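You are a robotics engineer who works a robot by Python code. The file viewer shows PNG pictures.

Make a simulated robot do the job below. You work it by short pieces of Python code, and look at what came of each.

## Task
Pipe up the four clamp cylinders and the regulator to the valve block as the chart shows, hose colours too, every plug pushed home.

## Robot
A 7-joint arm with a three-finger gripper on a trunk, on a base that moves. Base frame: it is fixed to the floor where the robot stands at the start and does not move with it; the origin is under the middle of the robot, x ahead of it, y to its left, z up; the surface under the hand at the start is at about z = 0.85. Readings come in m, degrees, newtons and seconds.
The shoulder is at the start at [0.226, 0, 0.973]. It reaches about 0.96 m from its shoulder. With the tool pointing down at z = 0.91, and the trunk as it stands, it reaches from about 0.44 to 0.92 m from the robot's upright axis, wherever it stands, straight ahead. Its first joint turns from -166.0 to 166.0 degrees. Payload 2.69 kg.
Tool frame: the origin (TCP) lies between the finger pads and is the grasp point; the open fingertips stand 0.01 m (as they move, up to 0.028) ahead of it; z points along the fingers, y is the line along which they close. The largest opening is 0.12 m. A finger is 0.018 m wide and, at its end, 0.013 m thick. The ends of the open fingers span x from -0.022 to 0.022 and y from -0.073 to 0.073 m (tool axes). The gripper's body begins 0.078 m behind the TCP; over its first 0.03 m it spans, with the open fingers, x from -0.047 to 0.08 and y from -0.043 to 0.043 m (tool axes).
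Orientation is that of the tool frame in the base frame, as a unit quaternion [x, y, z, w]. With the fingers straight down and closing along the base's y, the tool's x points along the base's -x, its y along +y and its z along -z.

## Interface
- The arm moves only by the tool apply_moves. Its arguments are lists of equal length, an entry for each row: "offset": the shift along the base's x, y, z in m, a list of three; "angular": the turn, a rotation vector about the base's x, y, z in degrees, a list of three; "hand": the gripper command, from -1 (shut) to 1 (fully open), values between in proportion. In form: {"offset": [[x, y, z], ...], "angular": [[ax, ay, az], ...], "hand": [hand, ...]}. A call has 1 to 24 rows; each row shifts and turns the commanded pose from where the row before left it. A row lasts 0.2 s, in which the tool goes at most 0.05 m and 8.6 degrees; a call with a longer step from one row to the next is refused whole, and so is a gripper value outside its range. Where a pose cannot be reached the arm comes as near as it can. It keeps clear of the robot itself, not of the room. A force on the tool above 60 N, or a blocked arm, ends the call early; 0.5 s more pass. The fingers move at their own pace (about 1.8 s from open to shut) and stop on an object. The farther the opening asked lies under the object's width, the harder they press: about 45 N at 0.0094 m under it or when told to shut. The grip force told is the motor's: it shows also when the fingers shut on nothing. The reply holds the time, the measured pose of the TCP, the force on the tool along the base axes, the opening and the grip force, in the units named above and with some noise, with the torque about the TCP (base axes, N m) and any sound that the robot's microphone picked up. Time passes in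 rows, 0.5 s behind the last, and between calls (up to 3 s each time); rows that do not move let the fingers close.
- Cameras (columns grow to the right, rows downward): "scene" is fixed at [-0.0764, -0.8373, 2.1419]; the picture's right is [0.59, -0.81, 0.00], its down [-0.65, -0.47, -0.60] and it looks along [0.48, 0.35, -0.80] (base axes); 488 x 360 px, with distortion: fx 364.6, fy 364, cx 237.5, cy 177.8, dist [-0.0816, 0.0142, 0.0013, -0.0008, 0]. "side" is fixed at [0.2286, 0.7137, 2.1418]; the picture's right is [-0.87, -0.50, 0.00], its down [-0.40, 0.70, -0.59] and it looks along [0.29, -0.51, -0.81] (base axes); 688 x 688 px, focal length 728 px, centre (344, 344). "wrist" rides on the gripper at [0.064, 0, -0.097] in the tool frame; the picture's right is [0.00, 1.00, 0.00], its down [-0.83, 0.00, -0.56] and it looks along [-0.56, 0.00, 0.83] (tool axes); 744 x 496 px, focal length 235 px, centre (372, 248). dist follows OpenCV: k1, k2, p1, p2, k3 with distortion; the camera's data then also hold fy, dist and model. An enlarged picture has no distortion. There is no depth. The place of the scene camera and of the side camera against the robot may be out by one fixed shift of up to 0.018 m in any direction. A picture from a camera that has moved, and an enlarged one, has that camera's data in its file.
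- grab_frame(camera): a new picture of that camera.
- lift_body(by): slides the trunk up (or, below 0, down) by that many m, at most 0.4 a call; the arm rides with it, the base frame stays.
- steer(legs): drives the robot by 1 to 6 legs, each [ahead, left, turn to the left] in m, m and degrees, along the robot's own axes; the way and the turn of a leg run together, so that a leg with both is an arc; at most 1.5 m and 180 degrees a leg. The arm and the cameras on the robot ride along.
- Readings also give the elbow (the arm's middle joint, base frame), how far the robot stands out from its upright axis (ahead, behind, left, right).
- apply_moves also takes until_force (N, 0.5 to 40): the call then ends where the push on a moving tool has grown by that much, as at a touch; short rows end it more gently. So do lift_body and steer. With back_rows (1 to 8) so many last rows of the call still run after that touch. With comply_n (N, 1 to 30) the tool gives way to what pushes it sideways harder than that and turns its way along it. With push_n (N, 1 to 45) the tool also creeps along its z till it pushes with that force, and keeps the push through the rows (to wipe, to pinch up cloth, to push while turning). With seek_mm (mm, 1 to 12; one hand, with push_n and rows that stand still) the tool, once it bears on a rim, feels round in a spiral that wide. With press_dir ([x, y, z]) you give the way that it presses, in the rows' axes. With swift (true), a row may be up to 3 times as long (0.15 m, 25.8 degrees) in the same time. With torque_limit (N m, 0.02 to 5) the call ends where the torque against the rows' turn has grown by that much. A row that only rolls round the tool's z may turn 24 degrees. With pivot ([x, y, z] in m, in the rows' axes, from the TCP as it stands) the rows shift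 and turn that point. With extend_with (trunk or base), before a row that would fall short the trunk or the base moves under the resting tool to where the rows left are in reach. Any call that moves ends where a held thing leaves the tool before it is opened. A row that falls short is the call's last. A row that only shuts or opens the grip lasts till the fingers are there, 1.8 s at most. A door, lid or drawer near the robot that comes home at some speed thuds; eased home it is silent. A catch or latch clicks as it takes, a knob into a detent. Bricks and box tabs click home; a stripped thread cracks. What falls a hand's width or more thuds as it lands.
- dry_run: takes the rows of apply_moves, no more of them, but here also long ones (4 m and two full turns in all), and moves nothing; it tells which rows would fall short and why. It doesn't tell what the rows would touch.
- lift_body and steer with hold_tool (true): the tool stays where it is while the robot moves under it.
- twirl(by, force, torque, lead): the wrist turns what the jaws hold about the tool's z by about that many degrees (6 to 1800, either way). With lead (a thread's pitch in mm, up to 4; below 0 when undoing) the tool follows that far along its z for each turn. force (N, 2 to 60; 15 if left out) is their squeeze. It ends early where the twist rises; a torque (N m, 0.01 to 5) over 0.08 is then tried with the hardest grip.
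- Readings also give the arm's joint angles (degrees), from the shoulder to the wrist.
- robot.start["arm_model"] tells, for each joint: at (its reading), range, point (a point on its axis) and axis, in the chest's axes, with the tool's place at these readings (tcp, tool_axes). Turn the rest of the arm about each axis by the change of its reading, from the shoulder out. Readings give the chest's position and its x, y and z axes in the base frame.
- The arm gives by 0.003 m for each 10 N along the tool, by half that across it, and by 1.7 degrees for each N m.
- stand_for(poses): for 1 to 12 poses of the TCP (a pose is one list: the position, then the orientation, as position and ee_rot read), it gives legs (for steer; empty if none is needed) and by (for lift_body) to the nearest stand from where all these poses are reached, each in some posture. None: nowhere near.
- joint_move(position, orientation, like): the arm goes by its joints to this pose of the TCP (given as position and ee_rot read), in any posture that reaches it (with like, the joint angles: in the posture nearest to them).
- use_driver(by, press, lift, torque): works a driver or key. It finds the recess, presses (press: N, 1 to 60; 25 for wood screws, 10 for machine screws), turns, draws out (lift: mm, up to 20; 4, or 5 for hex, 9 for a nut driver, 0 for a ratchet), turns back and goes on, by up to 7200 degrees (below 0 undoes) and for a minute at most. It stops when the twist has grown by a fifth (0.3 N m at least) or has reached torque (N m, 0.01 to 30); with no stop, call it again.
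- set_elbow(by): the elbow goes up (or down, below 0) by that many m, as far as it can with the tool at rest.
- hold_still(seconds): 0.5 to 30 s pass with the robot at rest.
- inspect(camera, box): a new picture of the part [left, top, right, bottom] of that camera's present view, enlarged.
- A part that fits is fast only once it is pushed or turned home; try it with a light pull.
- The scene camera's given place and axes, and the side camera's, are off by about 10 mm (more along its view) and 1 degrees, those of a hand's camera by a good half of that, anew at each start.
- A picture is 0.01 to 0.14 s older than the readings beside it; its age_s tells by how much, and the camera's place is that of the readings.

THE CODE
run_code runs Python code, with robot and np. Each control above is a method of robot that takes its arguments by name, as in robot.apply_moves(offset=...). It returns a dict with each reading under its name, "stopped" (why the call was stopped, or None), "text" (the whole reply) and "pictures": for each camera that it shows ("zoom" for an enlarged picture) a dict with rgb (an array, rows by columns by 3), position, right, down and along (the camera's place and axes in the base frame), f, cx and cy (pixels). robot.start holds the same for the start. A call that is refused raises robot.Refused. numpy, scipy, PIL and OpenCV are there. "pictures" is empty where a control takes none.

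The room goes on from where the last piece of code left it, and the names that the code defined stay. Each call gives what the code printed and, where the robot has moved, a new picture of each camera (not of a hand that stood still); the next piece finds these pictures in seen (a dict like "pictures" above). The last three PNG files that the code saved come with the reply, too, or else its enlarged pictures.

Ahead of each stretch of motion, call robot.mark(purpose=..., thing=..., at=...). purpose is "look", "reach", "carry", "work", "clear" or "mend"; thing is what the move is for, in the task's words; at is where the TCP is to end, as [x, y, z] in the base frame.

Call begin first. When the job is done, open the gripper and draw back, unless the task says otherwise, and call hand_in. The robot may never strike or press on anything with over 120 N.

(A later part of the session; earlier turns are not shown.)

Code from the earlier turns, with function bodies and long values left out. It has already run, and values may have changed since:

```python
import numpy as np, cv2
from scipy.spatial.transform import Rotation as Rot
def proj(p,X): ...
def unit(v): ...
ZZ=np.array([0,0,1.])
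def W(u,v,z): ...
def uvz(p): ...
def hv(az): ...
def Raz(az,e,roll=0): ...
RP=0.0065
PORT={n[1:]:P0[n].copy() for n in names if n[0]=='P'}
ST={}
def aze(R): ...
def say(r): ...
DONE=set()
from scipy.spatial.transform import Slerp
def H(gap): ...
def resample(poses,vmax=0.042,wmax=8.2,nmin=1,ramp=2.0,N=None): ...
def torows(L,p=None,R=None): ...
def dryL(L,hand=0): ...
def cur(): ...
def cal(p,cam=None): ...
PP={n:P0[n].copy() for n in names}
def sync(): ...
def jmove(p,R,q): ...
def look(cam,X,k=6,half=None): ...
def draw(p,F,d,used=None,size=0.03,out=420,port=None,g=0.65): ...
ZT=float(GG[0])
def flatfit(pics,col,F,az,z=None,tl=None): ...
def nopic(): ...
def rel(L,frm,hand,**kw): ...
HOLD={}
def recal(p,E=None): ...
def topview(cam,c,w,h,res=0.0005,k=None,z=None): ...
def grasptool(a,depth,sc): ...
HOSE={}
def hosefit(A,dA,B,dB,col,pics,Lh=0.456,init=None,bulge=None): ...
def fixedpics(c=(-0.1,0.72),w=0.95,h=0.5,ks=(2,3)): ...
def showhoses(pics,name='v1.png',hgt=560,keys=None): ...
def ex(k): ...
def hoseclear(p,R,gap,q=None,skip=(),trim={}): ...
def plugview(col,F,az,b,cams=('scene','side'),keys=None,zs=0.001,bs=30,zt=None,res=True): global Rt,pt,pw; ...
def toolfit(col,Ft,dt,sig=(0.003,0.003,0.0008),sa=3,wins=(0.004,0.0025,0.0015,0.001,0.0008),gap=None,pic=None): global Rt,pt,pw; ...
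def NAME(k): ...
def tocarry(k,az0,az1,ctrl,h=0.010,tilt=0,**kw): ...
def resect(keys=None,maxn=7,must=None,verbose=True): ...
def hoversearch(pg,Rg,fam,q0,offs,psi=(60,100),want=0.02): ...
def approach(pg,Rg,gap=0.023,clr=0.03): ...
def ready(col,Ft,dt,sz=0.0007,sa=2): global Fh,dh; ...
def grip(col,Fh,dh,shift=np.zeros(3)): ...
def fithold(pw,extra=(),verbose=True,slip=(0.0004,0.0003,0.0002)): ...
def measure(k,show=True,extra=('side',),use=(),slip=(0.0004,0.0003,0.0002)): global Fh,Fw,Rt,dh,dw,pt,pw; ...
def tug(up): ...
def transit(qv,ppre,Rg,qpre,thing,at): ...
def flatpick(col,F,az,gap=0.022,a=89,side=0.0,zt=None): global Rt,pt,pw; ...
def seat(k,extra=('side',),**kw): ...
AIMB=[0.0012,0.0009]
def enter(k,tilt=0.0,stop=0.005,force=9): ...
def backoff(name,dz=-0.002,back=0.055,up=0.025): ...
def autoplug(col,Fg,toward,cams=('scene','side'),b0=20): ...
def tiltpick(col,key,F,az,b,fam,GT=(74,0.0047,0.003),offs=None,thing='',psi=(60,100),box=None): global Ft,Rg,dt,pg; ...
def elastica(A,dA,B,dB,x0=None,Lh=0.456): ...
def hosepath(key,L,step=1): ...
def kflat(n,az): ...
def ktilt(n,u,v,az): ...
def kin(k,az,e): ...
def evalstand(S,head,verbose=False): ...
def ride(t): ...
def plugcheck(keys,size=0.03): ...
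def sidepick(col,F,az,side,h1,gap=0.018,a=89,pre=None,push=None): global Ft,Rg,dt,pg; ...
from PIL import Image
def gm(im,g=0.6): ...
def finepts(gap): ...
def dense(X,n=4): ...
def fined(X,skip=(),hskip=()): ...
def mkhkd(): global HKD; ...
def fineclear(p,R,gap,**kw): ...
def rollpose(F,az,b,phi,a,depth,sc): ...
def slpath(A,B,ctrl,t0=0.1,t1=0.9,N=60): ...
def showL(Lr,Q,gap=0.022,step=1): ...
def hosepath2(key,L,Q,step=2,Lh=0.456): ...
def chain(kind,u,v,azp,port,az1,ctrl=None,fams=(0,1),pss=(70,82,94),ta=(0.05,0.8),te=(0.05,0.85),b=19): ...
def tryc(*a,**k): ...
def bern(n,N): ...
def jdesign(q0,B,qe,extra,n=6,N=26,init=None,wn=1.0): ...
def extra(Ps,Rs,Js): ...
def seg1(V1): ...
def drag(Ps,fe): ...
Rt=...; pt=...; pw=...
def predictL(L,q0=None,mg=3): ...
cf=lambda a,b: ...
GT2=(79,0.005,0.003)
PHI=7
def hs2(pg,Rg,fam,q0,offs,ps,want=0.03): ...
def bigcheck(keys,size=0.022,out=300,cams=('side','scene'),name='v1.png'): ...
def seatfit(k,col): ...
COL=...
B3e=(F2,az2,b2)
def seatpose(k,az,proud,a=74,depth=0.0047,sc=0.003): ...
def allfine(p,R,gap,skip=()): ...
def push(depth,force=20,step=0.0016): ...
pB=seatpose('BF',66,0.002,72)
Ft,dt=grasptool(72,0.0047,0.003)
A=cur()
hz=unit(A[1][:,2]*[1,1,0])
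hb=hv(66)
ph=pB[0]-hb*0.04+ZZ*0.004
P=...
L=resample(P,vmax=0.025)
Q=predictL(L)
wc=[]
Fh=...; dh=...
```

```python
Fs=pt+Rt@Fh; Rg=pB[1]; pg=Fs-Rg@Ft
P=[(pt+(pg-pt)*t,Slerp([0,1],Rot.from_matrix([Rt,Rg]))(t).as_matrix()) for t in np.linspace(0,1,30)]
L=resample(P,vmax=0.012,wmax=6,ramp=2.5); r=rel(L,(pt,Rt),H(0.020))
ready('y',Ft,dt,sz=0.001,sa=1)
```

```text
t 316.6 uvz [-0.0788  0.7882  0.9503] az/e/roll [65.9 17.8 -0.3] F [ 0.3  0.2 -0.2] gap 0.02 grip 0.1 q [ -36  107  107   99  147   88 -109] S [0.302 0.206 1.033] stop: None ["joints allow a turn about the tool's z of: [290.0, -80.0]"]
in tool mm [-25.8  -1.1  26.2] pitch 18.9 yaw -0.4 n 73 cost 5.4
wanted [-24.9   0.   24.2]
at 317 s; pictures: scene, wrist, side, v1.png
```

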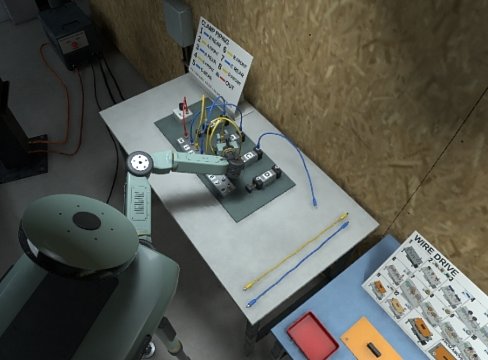

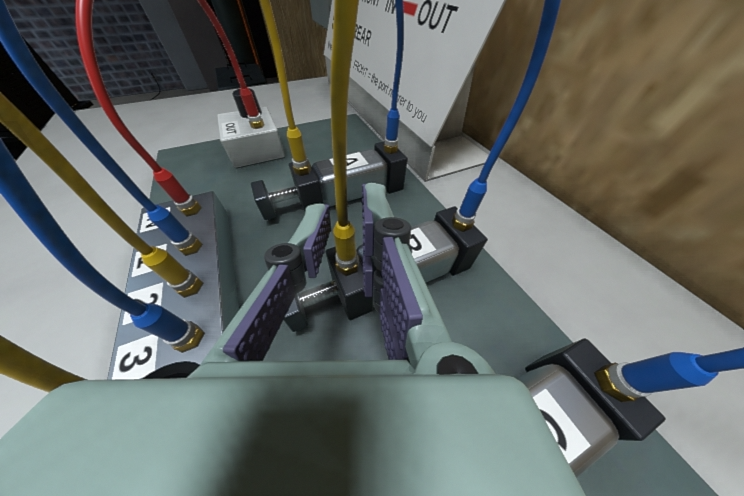

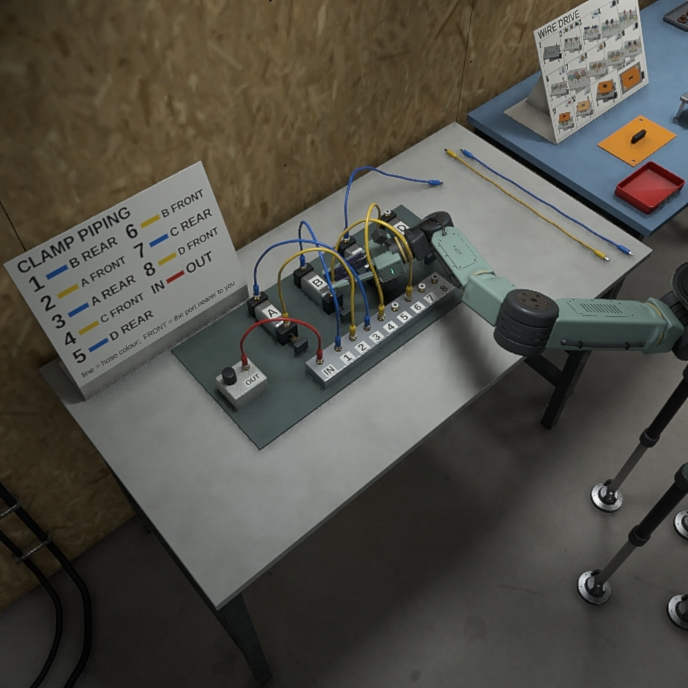

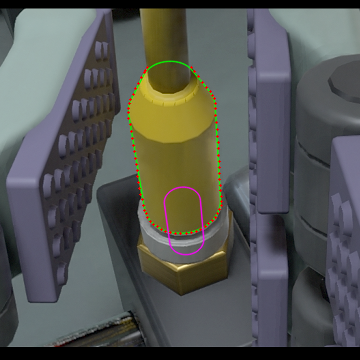

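```python
HOLD.pop('x',None); r=grip('y',Fh,dh,shift=np.array([-0.0006,-0.0009,0.0017]))
r=push(0.016,20)
measure('BF',extra=('side','scene'))
```

```text
t 317.9 uvz [-0.0809  0.7895  0.9496] az/e/roll [66.2 18.  -0.4] F [-0.3  0.   0.5] gap 0.0123 grip 44.8 q [ -36  107  107   99  146   87 -108] S [0.302 0.206 1.034] stop: None ['mean force: [0.63, 0.32, 0.26]', "joints allow a turn about the tool's z of: [290.0, -80.0]"]
in tool mm [-25.9  -0.5  24.5] pitch 19.4 yaw -1.3 n 36 cost 3.8
t 320.4 uvz [-0.0815  0.7886  0.9478] az/e/roll [66.2 17.7 -0. ] F [ 1.8 -1.8  4.4] gap 0.0123 grip 44.2 q [ -36  107  107   99  147   88 -109] S [0.302 0.207 1.032] stop: stopped in row 10: the force on the tool changed by as much as was asked; the commanded pose now lies on the row's line, as far along as the tool got ["joints allow a turn about the tool's z of: [290.0, -80.0]", "stopped in row 10: the force on the tool changed by as much as was asked; the commanded pose now lies on the row's line, as far along as the tool got"]
resect [] E [0. 0. 0. 0. 0. 0.] res None
slip mm [0.04 0.02 0.01] pitch 19.2 yaw -1.6 n [36]
tool [-0.0805  0.7871  0.9493] [66.3 17.8  0. ] tip-port [ -2.4  -1.  -12.3] face-port [-1.9 -0.9  0.9] dir [-0.033 -0.014 -0.999]
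at 320 s; pictures: scene, wrist, side, v1.png
```

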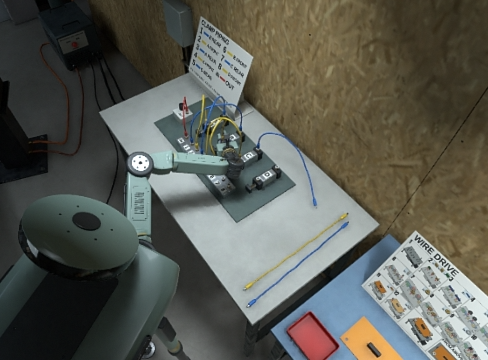

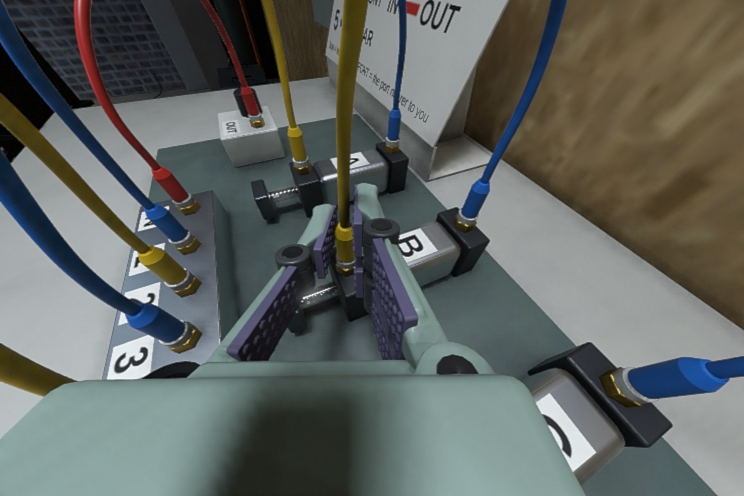

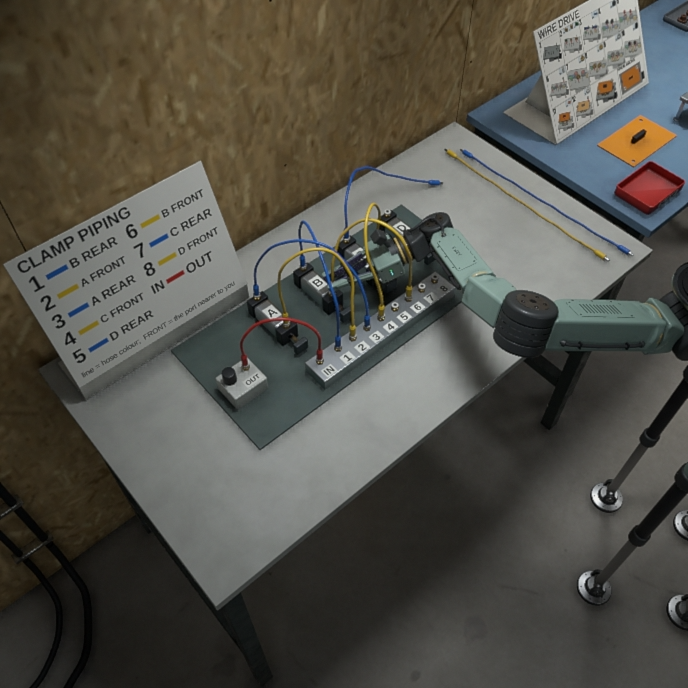

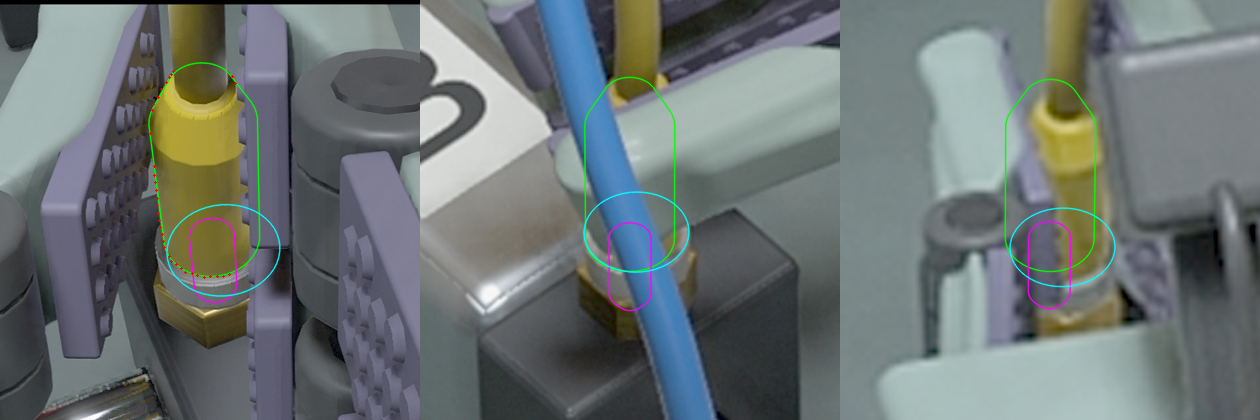

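```python
ST['E']=np.zeros(6); pcr=look('wrist',PORT['CR']+ZZ*0.004); Image.fromarray(gm(pcr['rgb'])).save('v1.png')
A=cur(); hb=hv(66)
P=slpath(A,(A[0]-hb*0.19+ZZ*0.04-np.cross(hb,ZZ)*-0.006,Raz(60,24)),[A[0]-hb*0.07+ZZ*0.006,A[0]-hb*0.13+ZZ*0.012],0.45,1.0)
L1=resample(P,vmax=0.03); Q=predictL(L1); wc=[]
for (p,R),q in zip(L1,Q):
    c=allfine(p,R,0.020); c.update({k:(float(v[0]),v[1]) for k,v in fineclear(p,R,0.020).items()}); k=min(c,key=lambda k:c[k][0]); print(uvz(p).round(3),q.round().astype(int),k,c[k])
F,az,bb=B3e; pg,Rg=rollpose(F,az,bb,PHI,*GT2)
o=hs2(pg,Rg,0,Q[-1],[-Rg[:,2]*h+W(0,dv,0) for h in (0.05,0.06) for dv in (0,)],(60,90))
```

```text
[-0.075  0.786  0.948] [ -36  107  107  100  147   88 -109] fp (3.5, 'pBF')
[-0.056  0.777  0.95 ] [ -36  107  106  103  146   91 -110] body (5.8, 'pCF')
[-0.031  0.766  0.953] [ -36  108  105  107  145   95 -112] body (5.8, 'h6')
[-0.005  0.755  0.957] [ -35  109  104  110  144   99 -114] fprox (15.0, 'pCF')
[0.02  0.745 0.962] [ -35  109  102  114  142  102 -114] tprox (18.5, 'h6')
[0.045 0.735 0.969] [ -36  110  100  118  139  103 -114] tprox (19.5, 'h6')
[0.07  0.725 0.977] [ -36  111   96  121  136  104 -114] th (30.9, 'h6')
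[0.089 0.719 0.985] [ -35  111   94  122  134  105 -114] th (36.5, 'h6')
[0.095 0.717 0.988] [ -35  111   93  123  133  106 -114] th (40.0, 'h6')
hover clear 0.033 dev 0.05 offset [ 0.003 -0.008  0.049] [ 17. 101.  88.  39.  92.  93. -88.]
at 320 s; pictures: v1.png
```

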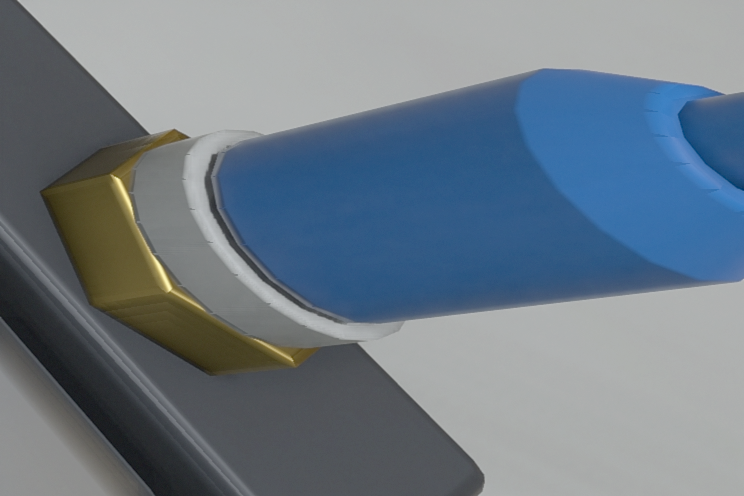

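```python
robot.mark(purpose='clear',thing='yellow hose plug in B FRONT',at=L1[-1][0].tolist())
off,ang=torows(L1); off=[[0,0,0.0025],[0,0,0]]+off; ang=[[0,0,0]]*2+ang
r=say(robot.apply_moves(offset=off,angular=ang,hand=[-1]+[H(0.020)]*(len(off)-1))); sync()
o=hs2(pg,Rg,0,ST['q'],[-Rg[:,2]*h+W(0,dv,0) for h in (0.05,0.06) for dv in (0,)],(60,90))
if o[1]>=0.022 and o[2]<0.19:
    robot.mark(purpose='reach',thing='free blue hose plug for port 7',at=pg.tolist())
    jmove(o[4],Rg,o[5])
    for k in ('CF','BF','6','CR','4'): print(k,seatfit(k,COL[k]))
    F2,az2,b2=plugview('b',F,az,bb,cams=(),bs=1.0,zs=0.0001,res=False)
    bigcheck(['CF','BF','6','CR','4'],name='v2.png')
```

```text
t 323.3 uvz [0.0943 0.7157 0.9885] az/e/roll [60.3 24.6 -0.3] F [-0.6  0.9 -0.8] gap 0.02 grip 0.1 q [ -35  112   93  123  132  106 -114] S [0.302 0.207 1.032] stop: None ["joints allow a turn about the tool's z of: [290.0, -70.0]"]
hover clear 0.033 dev 0.05 offset [ 0.003 -0.008  0.049] [ 17. 101.  88.  39.  92.  93. -88.]
t 326.2 uvz [0.3673 0.9295 0.9307] az/e/roll [62.3 82.7  6.5] F [-0.6 -0.8 -0.4] gap 0.02 grip 0.0 q [ 17 100  88  39  92  93 -88] S [0.303 0.208 1.032] stop: None []
  miss mm [ 1.  -0.6 -0.9] deg [-0.11  0.04  0.24]
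CF (array([-0.3,  0. ,  0.8]), [78, 78])
BF (array([0.5, 0.4, 0.8]), [46, 80])
6 (array([-0.3, -0.1,  1. ]), [74, 76])
CR (array([ 0. , -0. ,  1.1]), [62, 76])
4 (array([-0.1,  0.3,  0.3]), [74, 78])
plug [0.3841 0.9302 0.8558] az 64.0 tilt 17.6 low mm -0.0 n [89] cost 5.9
at 326 s; pictures: scene, wrist, side, v1.png, v2.png
```

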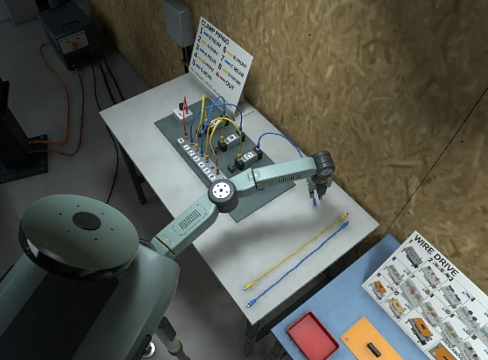

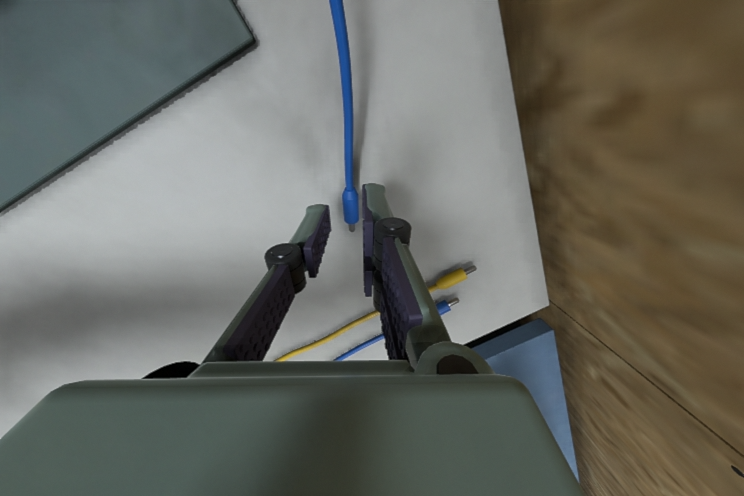

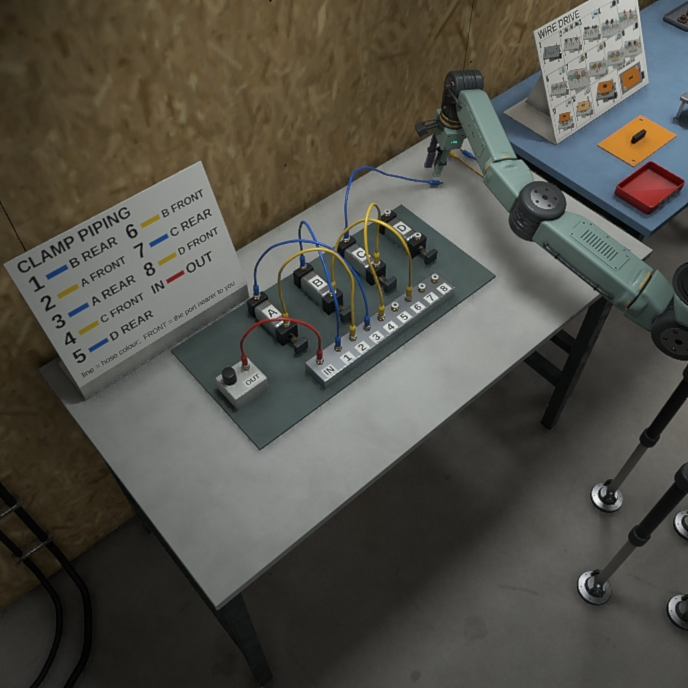

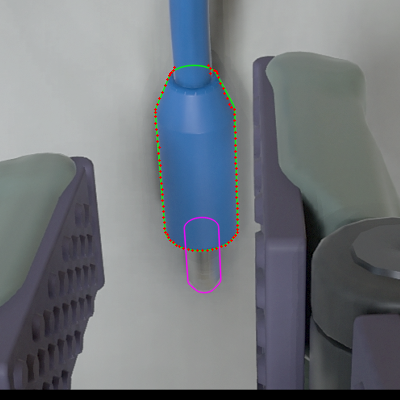

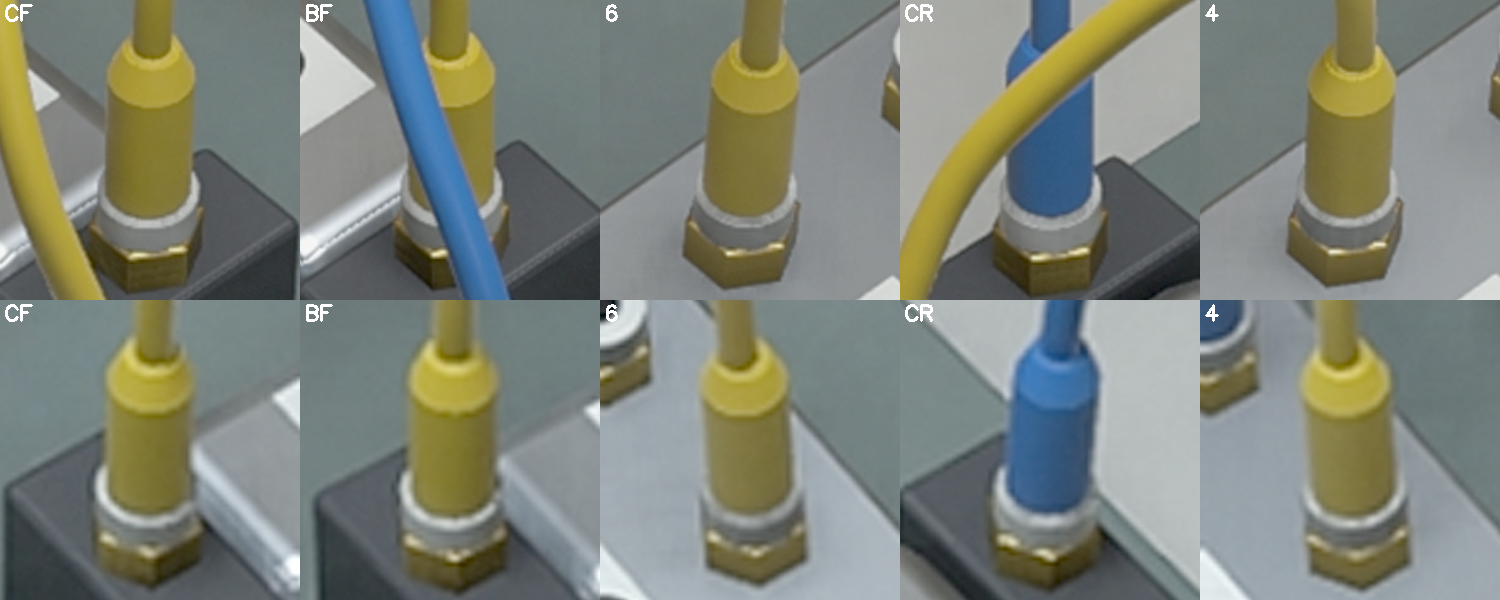

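```python
F,az,bb=F2,az2,18.2
pg,Rg=rollpose(F,az,bb,PHI,*GT2); Ft,dt=grasptool(*GT2); c=fineclear(pg,Rg,0.020,hskip=('CR',)); print(c)
if min(v[0] for v in c.values())>=1:
    approach(pg,Rg,gap=0.020); ready('b',Ft,dt)
```

```text
{'fp': (np.float64(3.6), 'table'), 'fh': (np.float64(6.9), 'table'), 'th': (np.float64(1.4), 'table'), 'fprox': (np.float64(35.9), 'table'), 'tprox': (np.float64(32.7), 'table')}
t 327.8 uvz [0.3632 0.9385 0.8828] az/e/roll [61.7 82.5  6.5] F [-0.2  0.   0.9] gap 0.02 grip 0.1 q [ 17  97  89  39  94  89 -87] S [0.303 0.207 1.032] stop: None ["joints allow a turn about the tool's z of: [260.0, -80.0]"]
in tool mm [-25.3  -0.3  23.4] pitch 10.7 yaw 0.1 n 83 cost 4.6
wanted [-24.9   0.   23.6]
at 328 s; pictures: scene, wrist, side, v1.png
```

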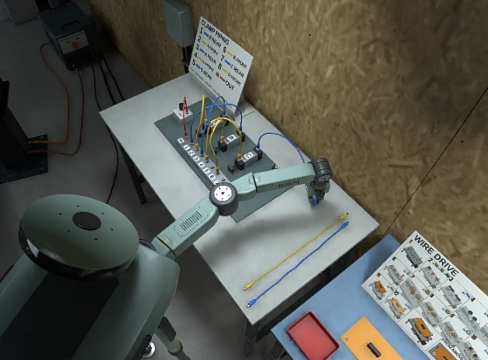

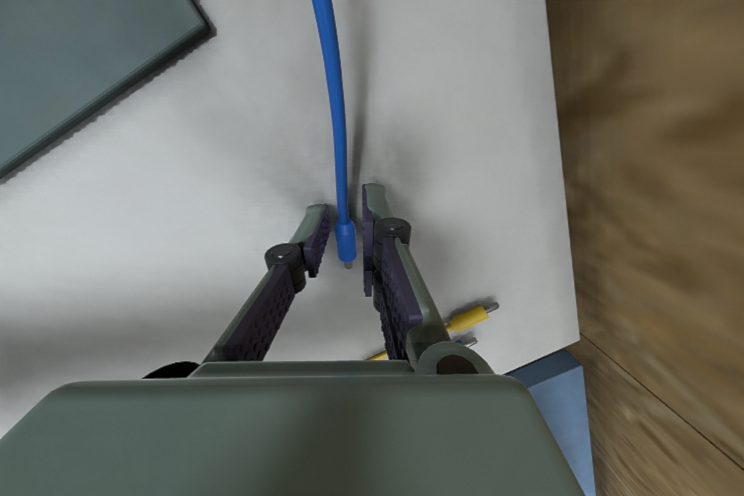

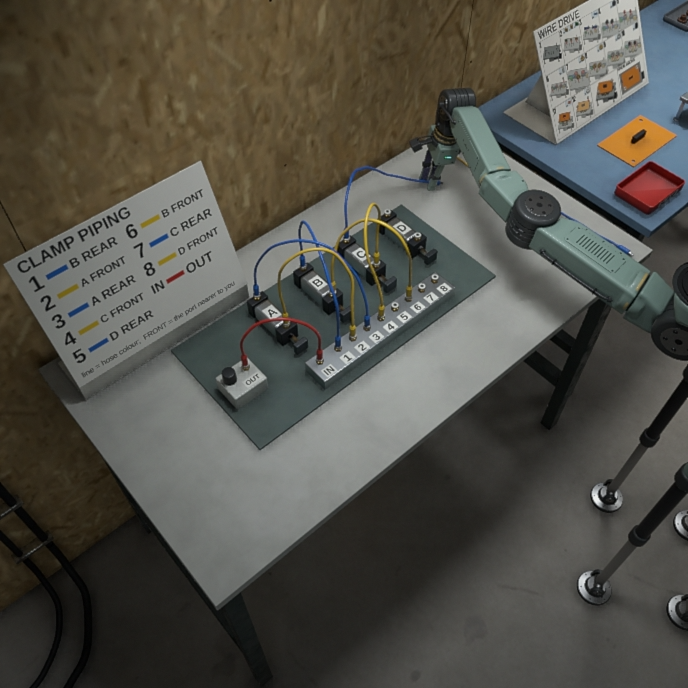

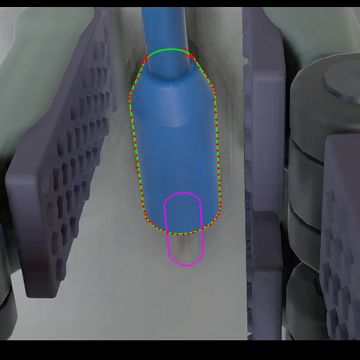

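```python
HOLD.pop('x',None); r=grip('b',Fh,dh)
hcr=HOSE.pop('CR',None); mkhkd()
cf=lambda a,b:[a+W(0,-0.02,0.11),W(0.29,0.72,1.03),W(0.12,0.60,1.03),b+W(0,-0.01,0.04)]
A,B,L,wc=tocarry('7',62,-13,cf,ta=(0.03,0.7),te=(0.15,0.9)); Q=predictL(L); print(Q[:,5].round(),Q[:,3].round(),Q[:,4].round())
XX=hosepath2('CR',L,Q,step=2); print(fineclear(B[0]-ZZ*0.023,B[1],0.020,skip=('7',)),allfine(B[0]-ZZ*0.023,B[1],0.020,skip=('7',)))
print(dryL(L,-1))
```

```text
t 329.2 uvz [0.3635 0.9385 0.8827] az/e/roll [61.7 82.5  6.5] F [-1.1 -0.4 -0.4] gap 0.0128 grip 44.8 q [ 17  97  89  39  94  89 -87] S [0.303 0.207 1.032] stop: None ['mean force: [0.08, 0.01, -0.06]', "joints allow a turn about the tool's z of: [260.0, -80.0]"]
in tool mm [-25.2  -0.3  23.4] pitch 10.1 yaw -0.8 n 42 cost 3.5
rows 18 end q [-84.  56.  79. 130. 101.  39.   9.] worst (29, 'fing', 'p6', 15) margin 13 elbow [0.014 0.114 0.836]
pin clear mm 20
[90. 92. 94. 95. 94. 93. 90. 88. 84. 80. 75. 69. 62. 56. 50. 43. 40. 39.] [ 40.  44.  54.  65.  76.  87.  98. 107. 115. 122. 128. 132. 134. 134.
 134. 132. 130. 130.] [ 93.  92.  90.  89.  90.  91.  92.  94.  97. 100. 102. 104. 104. 101.
 100. 100. 100. 101.]
0 [0.36 0.94 0.89] [62. 83.] top 1.039 bend 3.8 over [] hand 40 fore 169 others (200, 'elb', '6')
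2 [0.35 0.9  0.94] [54. 83.] top 1.066 bend 3.6 over [] hand 44 fore 175 others (170, 'elb', '6')
4 [0.32 0.84 0.98] [41. 77.] top 1.092 bend 3.7 over [] hand 50 fore 184 others (144, 'elb', '6')
6 [0.28 0.79 1.  ] [27. 68.] top 1.112 bend 3.8 over [] hand 58 fore 191 others (151, 'elb', '6')
8 [0.24 0.74 1.01] [14. 58.] top 1.125 bend 3.8 over [] hand 67 fore 197 others (175, 'elb', '6')
10 [0.2  0.7  1.01] [ 2. 47.] top 1.134 bend 3.7 over [] hand 76 fore 202 others (148, 'body', '6')
12 [0.16 0.67 1.01] [-9. 35.] top 1.137 bend 3.6 over [] hand 85 fore 205 others (103, 'fing', '6')
14 [0.11 0.65 1.  ] [-14.  21.] top 1.136 bend 3.7 over [] hand 92 fore 207 others (59, 'fing', '6')
16 [0.07 0.66 0.96] [-13.  10.] top 1.126 bend 4.1 over [] hand 92 fore 207 others (21, 'fing', '6')
17 [0.07 0.66 0.96] [-13.  10.] top 1.122 bend 4.2 over [] hand 91 fore 206 others (17, 'fing', '6')
{'fp': (np.float64(10.2), 'p8'), 'fh': (np.float64(30.0), 'p8'), 'th': (np.float64(10.6), 'p6'), 'fprox': (np.float64(20.9), 'blk0'), 'tprox': (np.float64(11.5), 'p6')} {'fprox': (20.9, 'blk0'), 'tprox': (11.5, 'p6'), 'body': (54.3, 'blk0'), 'box': (52.3, 'table'), 'cam': (68.5, 'h6'), 'neck': (70.5, 'table')}
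every row is in reach
at 329 s; pictures: scene, wrist, side, v1.png
```

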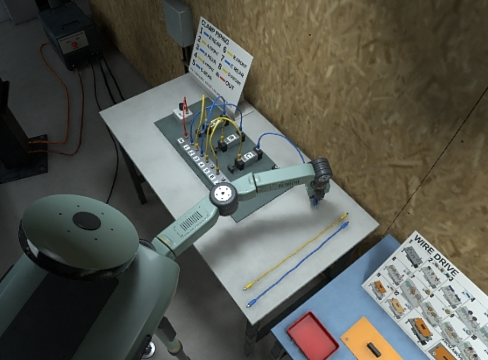

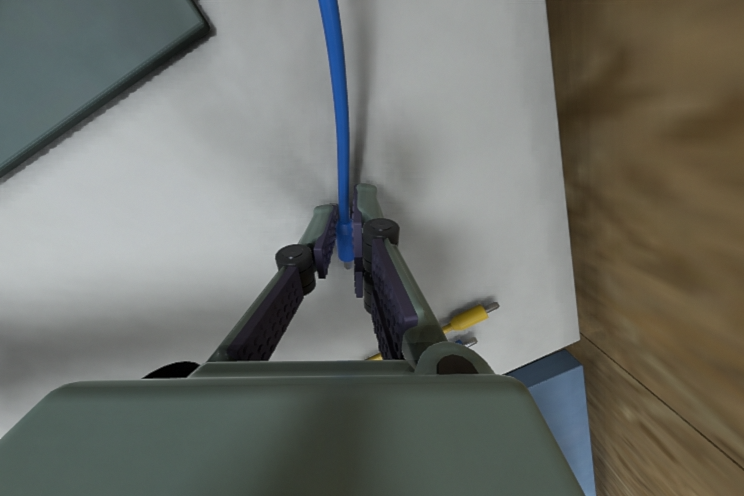

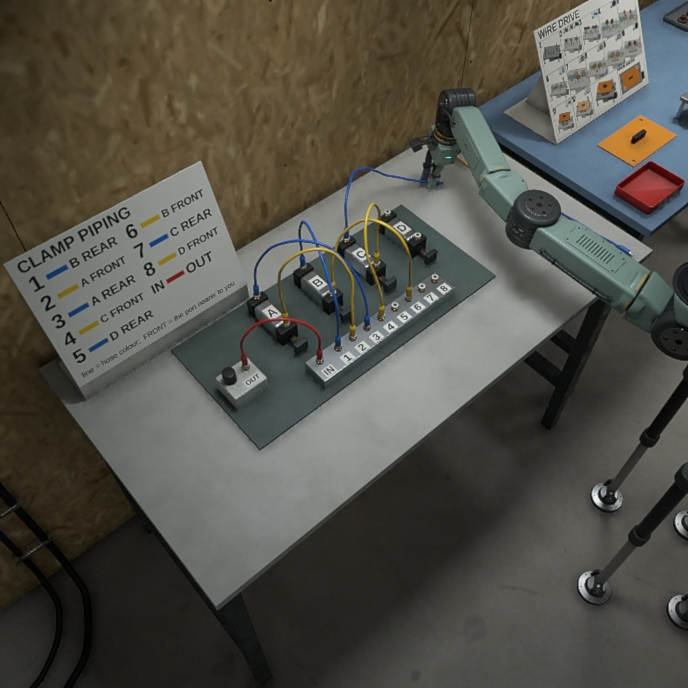

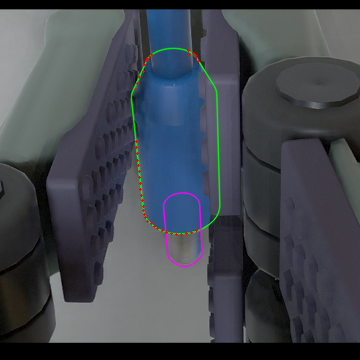

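```python
robot.mark(purpose='carry',thing='blue hose plug to port 7',at=B[0].tolist())
r=rel(L,A,-1); print(uvz(r['elbow']))
measure('7',extra=('side','scene'))
```

```text
t 333.3 uvz [0.069  0.6635 0.954 ] az/e/roll [-13.3  10.2   0.7] F [ 0.1 -0.5 -0.6] gap 0.0128 grip 43.8 q [-83  55  77 130 101  41   9] S [0.302 0.208 1.025] stop: None ["joints allow a turn about the tool's z of: [240.0, -190.0]"]
[0.00942843 0.11902754 0.8224    ]
resect ['7', '5', 'DF', 'DR'] E [0.3 0.2 0.1 0.7 1.2 0.4] res 0.5
slip mm [ 0.02 -0.08 -0.01] pitch 10.6 yaw -0.6 n [38]
tool [0.0693 0.6627 0.9538] [-13.3  10.2   0.7] tip-port [ 0.5 -1.1  8.3] face-port [ 0.5 -1.2 21.5] dir [ 0.002  0.007 -1.   ]
at 333 s; pictures: scene, wrist, side, v1.png
```

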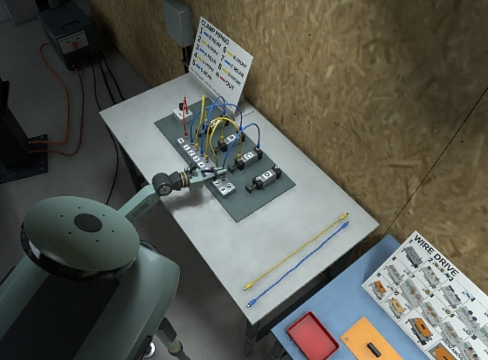

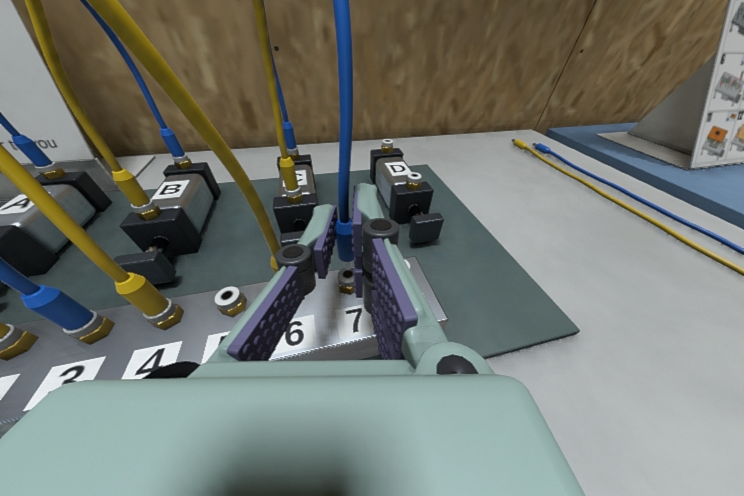

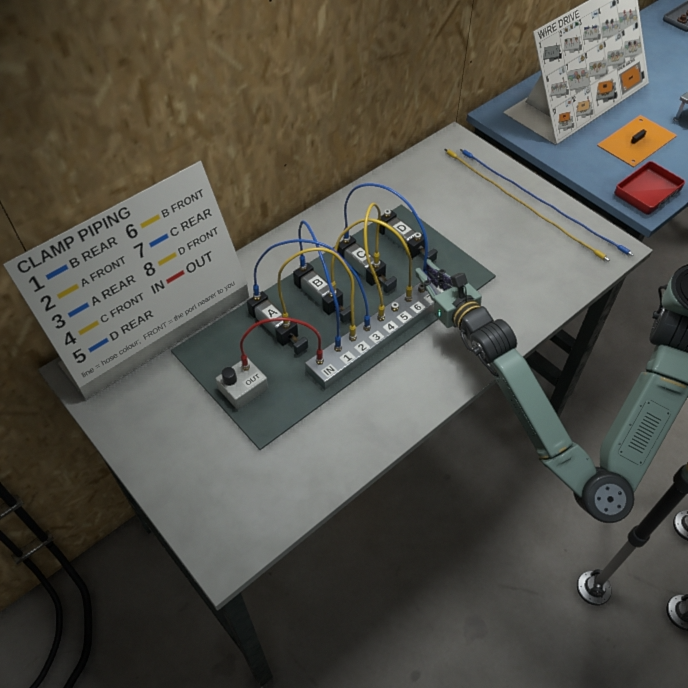

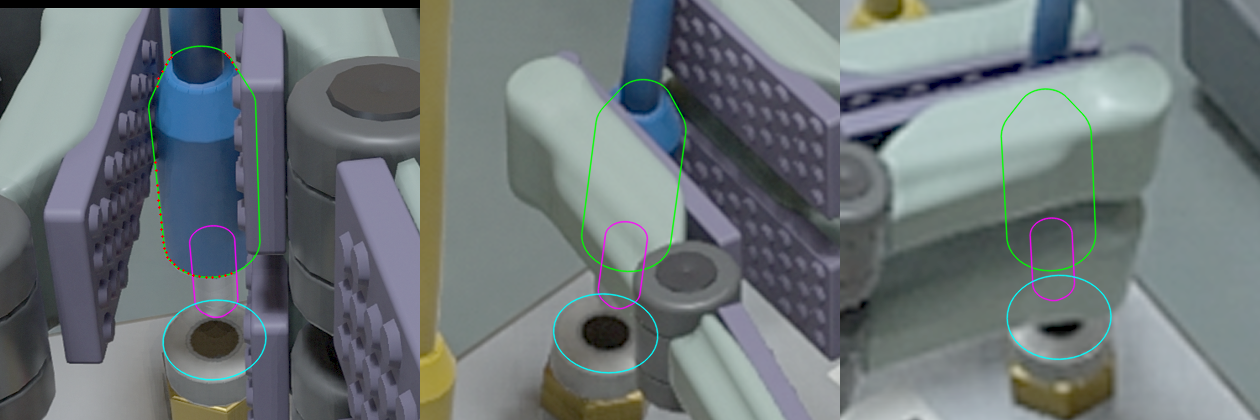

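```python
AIMB[0]=0.0008
def seat2(k,extra=('side','scene'),pull=0.0055,**kw):
    r=enter(k,**kw)
    if not r['stopped']:
        f=uvz(r['contact_force']); lat=np.clip(W(f[0],f[1],0)*0.00025,-0.001,0.001) if np.hypot(f[0],f[1])>2 else np.zeros(3)
        n=14; offs=[(-ZZ*0.0018+(lat/3 if i<3 else 0)).tolist() for i in range(n)]+[[0,0,0]]*2
        r=say(robot.apply_moves(offset=offs,angular=[[0,0,0]]*len(offs),hand=[-1]*len(offs),until_force=18)); sync()
        if r['stopped'] and 'as much as was asked' in r['stopped']:
            fz=r['contact_force'][2]; r=tug(float(np.clip((fz+3.5)/1500,0.003,0.007)))
    measure(k,extra=extra); return r
r=seat2('7')
```

```text
{'fing': (9, 'p6')}
t 335.2 uvz [0.0682 0.6643 0.9394] az/e/roll [-13.2  10.4   0.6] F [-1.4  1.6  3.6] gap 0.0128 grip 44.6 q [-84  54  79 129 102  40  10] S [0.302 0.207 1.025] stop: None ["joints allow a turn about the tool's z of: [240.0, -190.0]"]
t 337.8 uvz [0.0671 0.6638 0.933 ] az/e/roll [-13.2   9.7   0.9] F [1.8 0.6 3.8] gap 0.0128 grip 44.5 q [-85  53  80 129 101  40  12] S [0.302 0.207 1.025] stop: stopped in row 10: the force on the tool changed by as much as was asked; the commanded pose now lies on the row's line, as far along as the tool got ["joints allow a turn about the tool's z of: [240.0, -190.0]", 'heard: snap', "stopped in row 10: the force on the tool changed by as much as was asked; the commanded pose now lies on the row's line, as far along as the tool got"]
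t 338.7 uvz [0.0679 0.666  0.9346] az/e/roll [-13.4  11.2   1.2] F [ 2.8 -1.3 -6.1] gap 0.0128 grip 45.1 q [-84  54  80 129 101  41  11] S [0.301 0.208 1.025] stop: None ['mean force: [-2.23, -1.73, -6.74]', "joints allow a turn about the tool's z of: [240.0, -190.0]"]
resect ['8', '5', 'DF', 'DR'] E [1.3 0.9 0.3 0.1 1.1 0.5] res 0.2
slip mm [ 0.01 -0.01  0.  ] pitch 9.7 yaw -0.9 n [41]
tool [0.0686 0.6639 0.9339] [-13.5  11.3   1.3] tip-port [ -0.   -1.2 -11.9] face-port [-0.  -0.9  1.3] dir [ 0.    -0.028 -1.   ]
at 339 s; pictures: scene, wrist, side, v1.png
```

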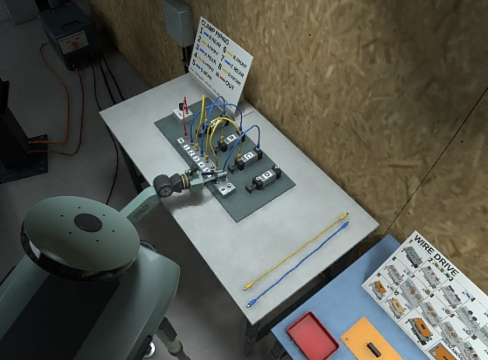

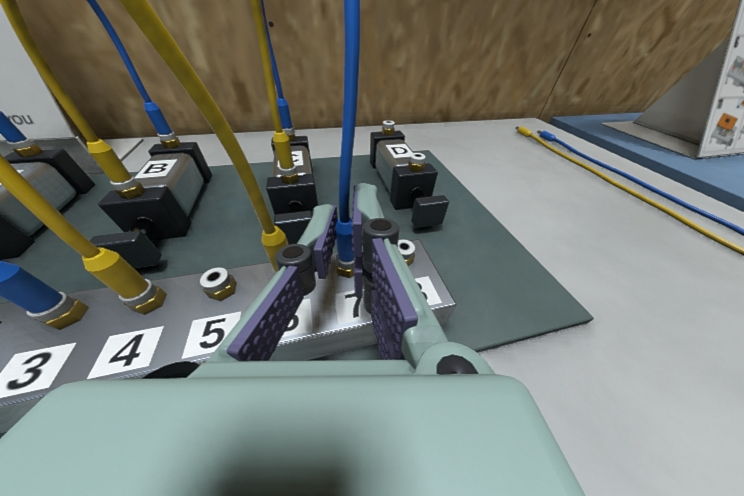

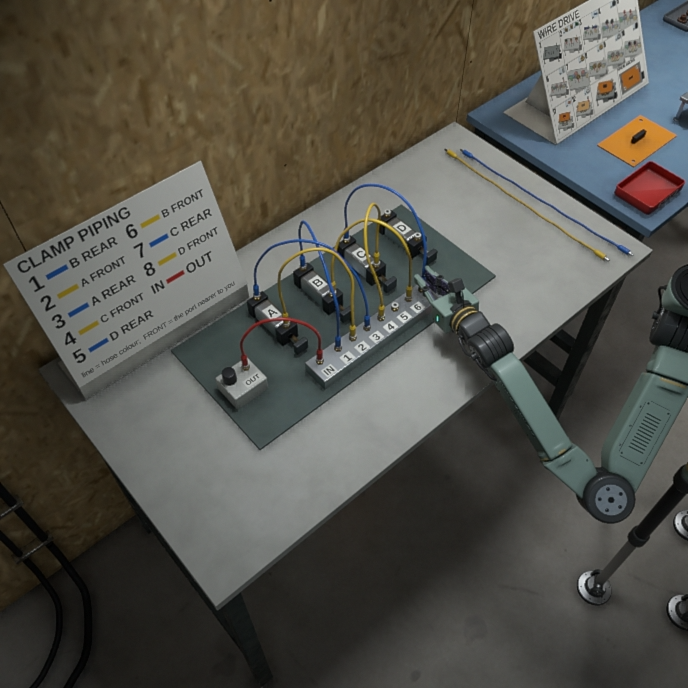

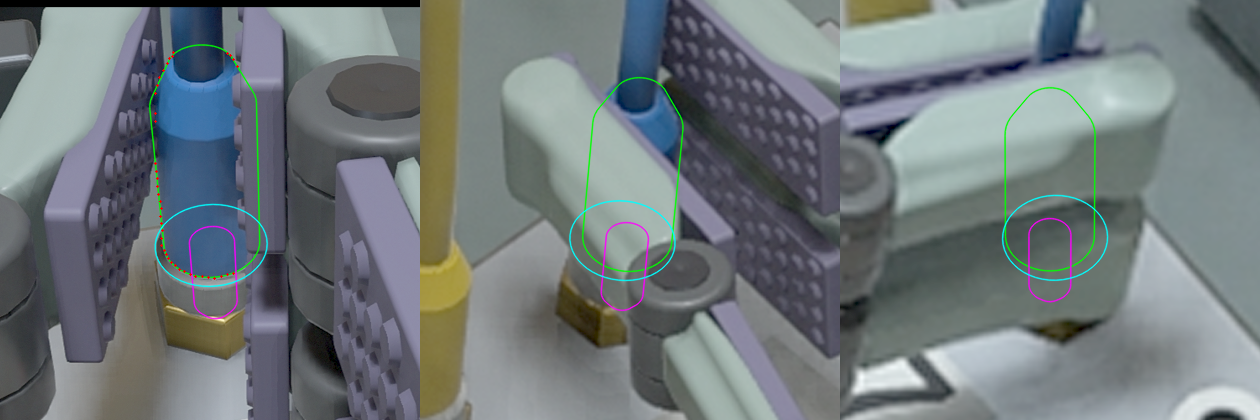

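```python
DONE.add('7')
def seatzoom(k,name='v2.png',size=0.012):
    p=look('wrist',PORT[k]); X=PORT[k]; cc=proj(recal(p),X)[0]; sc=p['f']/((X-p['position'])@p['along']); out=480; s=out/(2*size*sc); o_=cc-size*sc
    Image.fromarray(gm(cv2.warpAffine(p['rgb'],np.array([[s,0,(.5-o_[0])*s-.5],[0,s,(.5-o_[1])*s-.5]]),(out,out),flags=cv2.INTER_CUBIC),0.55)).save(name)
seatzoom('7')
pics=fixedpics((0.03,0.78),0.3,0.34)+[cal(ST['w'])]
HOSE['7']=hosefit(*ex('7'),*ex('CR'),'b',pics); mkhkd(); print(uvz(HOSE['7'][::5]).round(3).tolist())
showhoses(pics[:2],keys=['7','4','6'],hgt=520)
Fy=PP['GY4F']-hv(0)*0.0145; Fy[2]=ZT+RP
pp_=[look(c,Fy) for c in ('side','scene')]; F,az,us=flatfit(pp_,'y',Fy,0); print(uvz(F),az,[len(u) for u in us]); Y4=(F.copy(),az)
q,tv=topview('side',(0.45,0.73),0.36,0.66,res=0.0008); Image.fromarray(tv).save('v3.png')
```

```text
[[0.073, 0.682, 0.933], [0.077, 0.687, 0.984], [0.082, 0.701, 1.032], [0.082, 0.728, 1.074], [0.076, 0.769, 1.104], [0.064, 0.818, 1.108], [0.049, 0.861, 1.087], [0.039, 0.888, 1.047], [0.037, 0.897, 0.996], [0.038, 0.896, 0.946]]
[0.49310138 0.48486138 0.85591429] -0.23769795916152356 [86, 89]
at 339 s; pictures: v2.png, v1.png, v3.png
```

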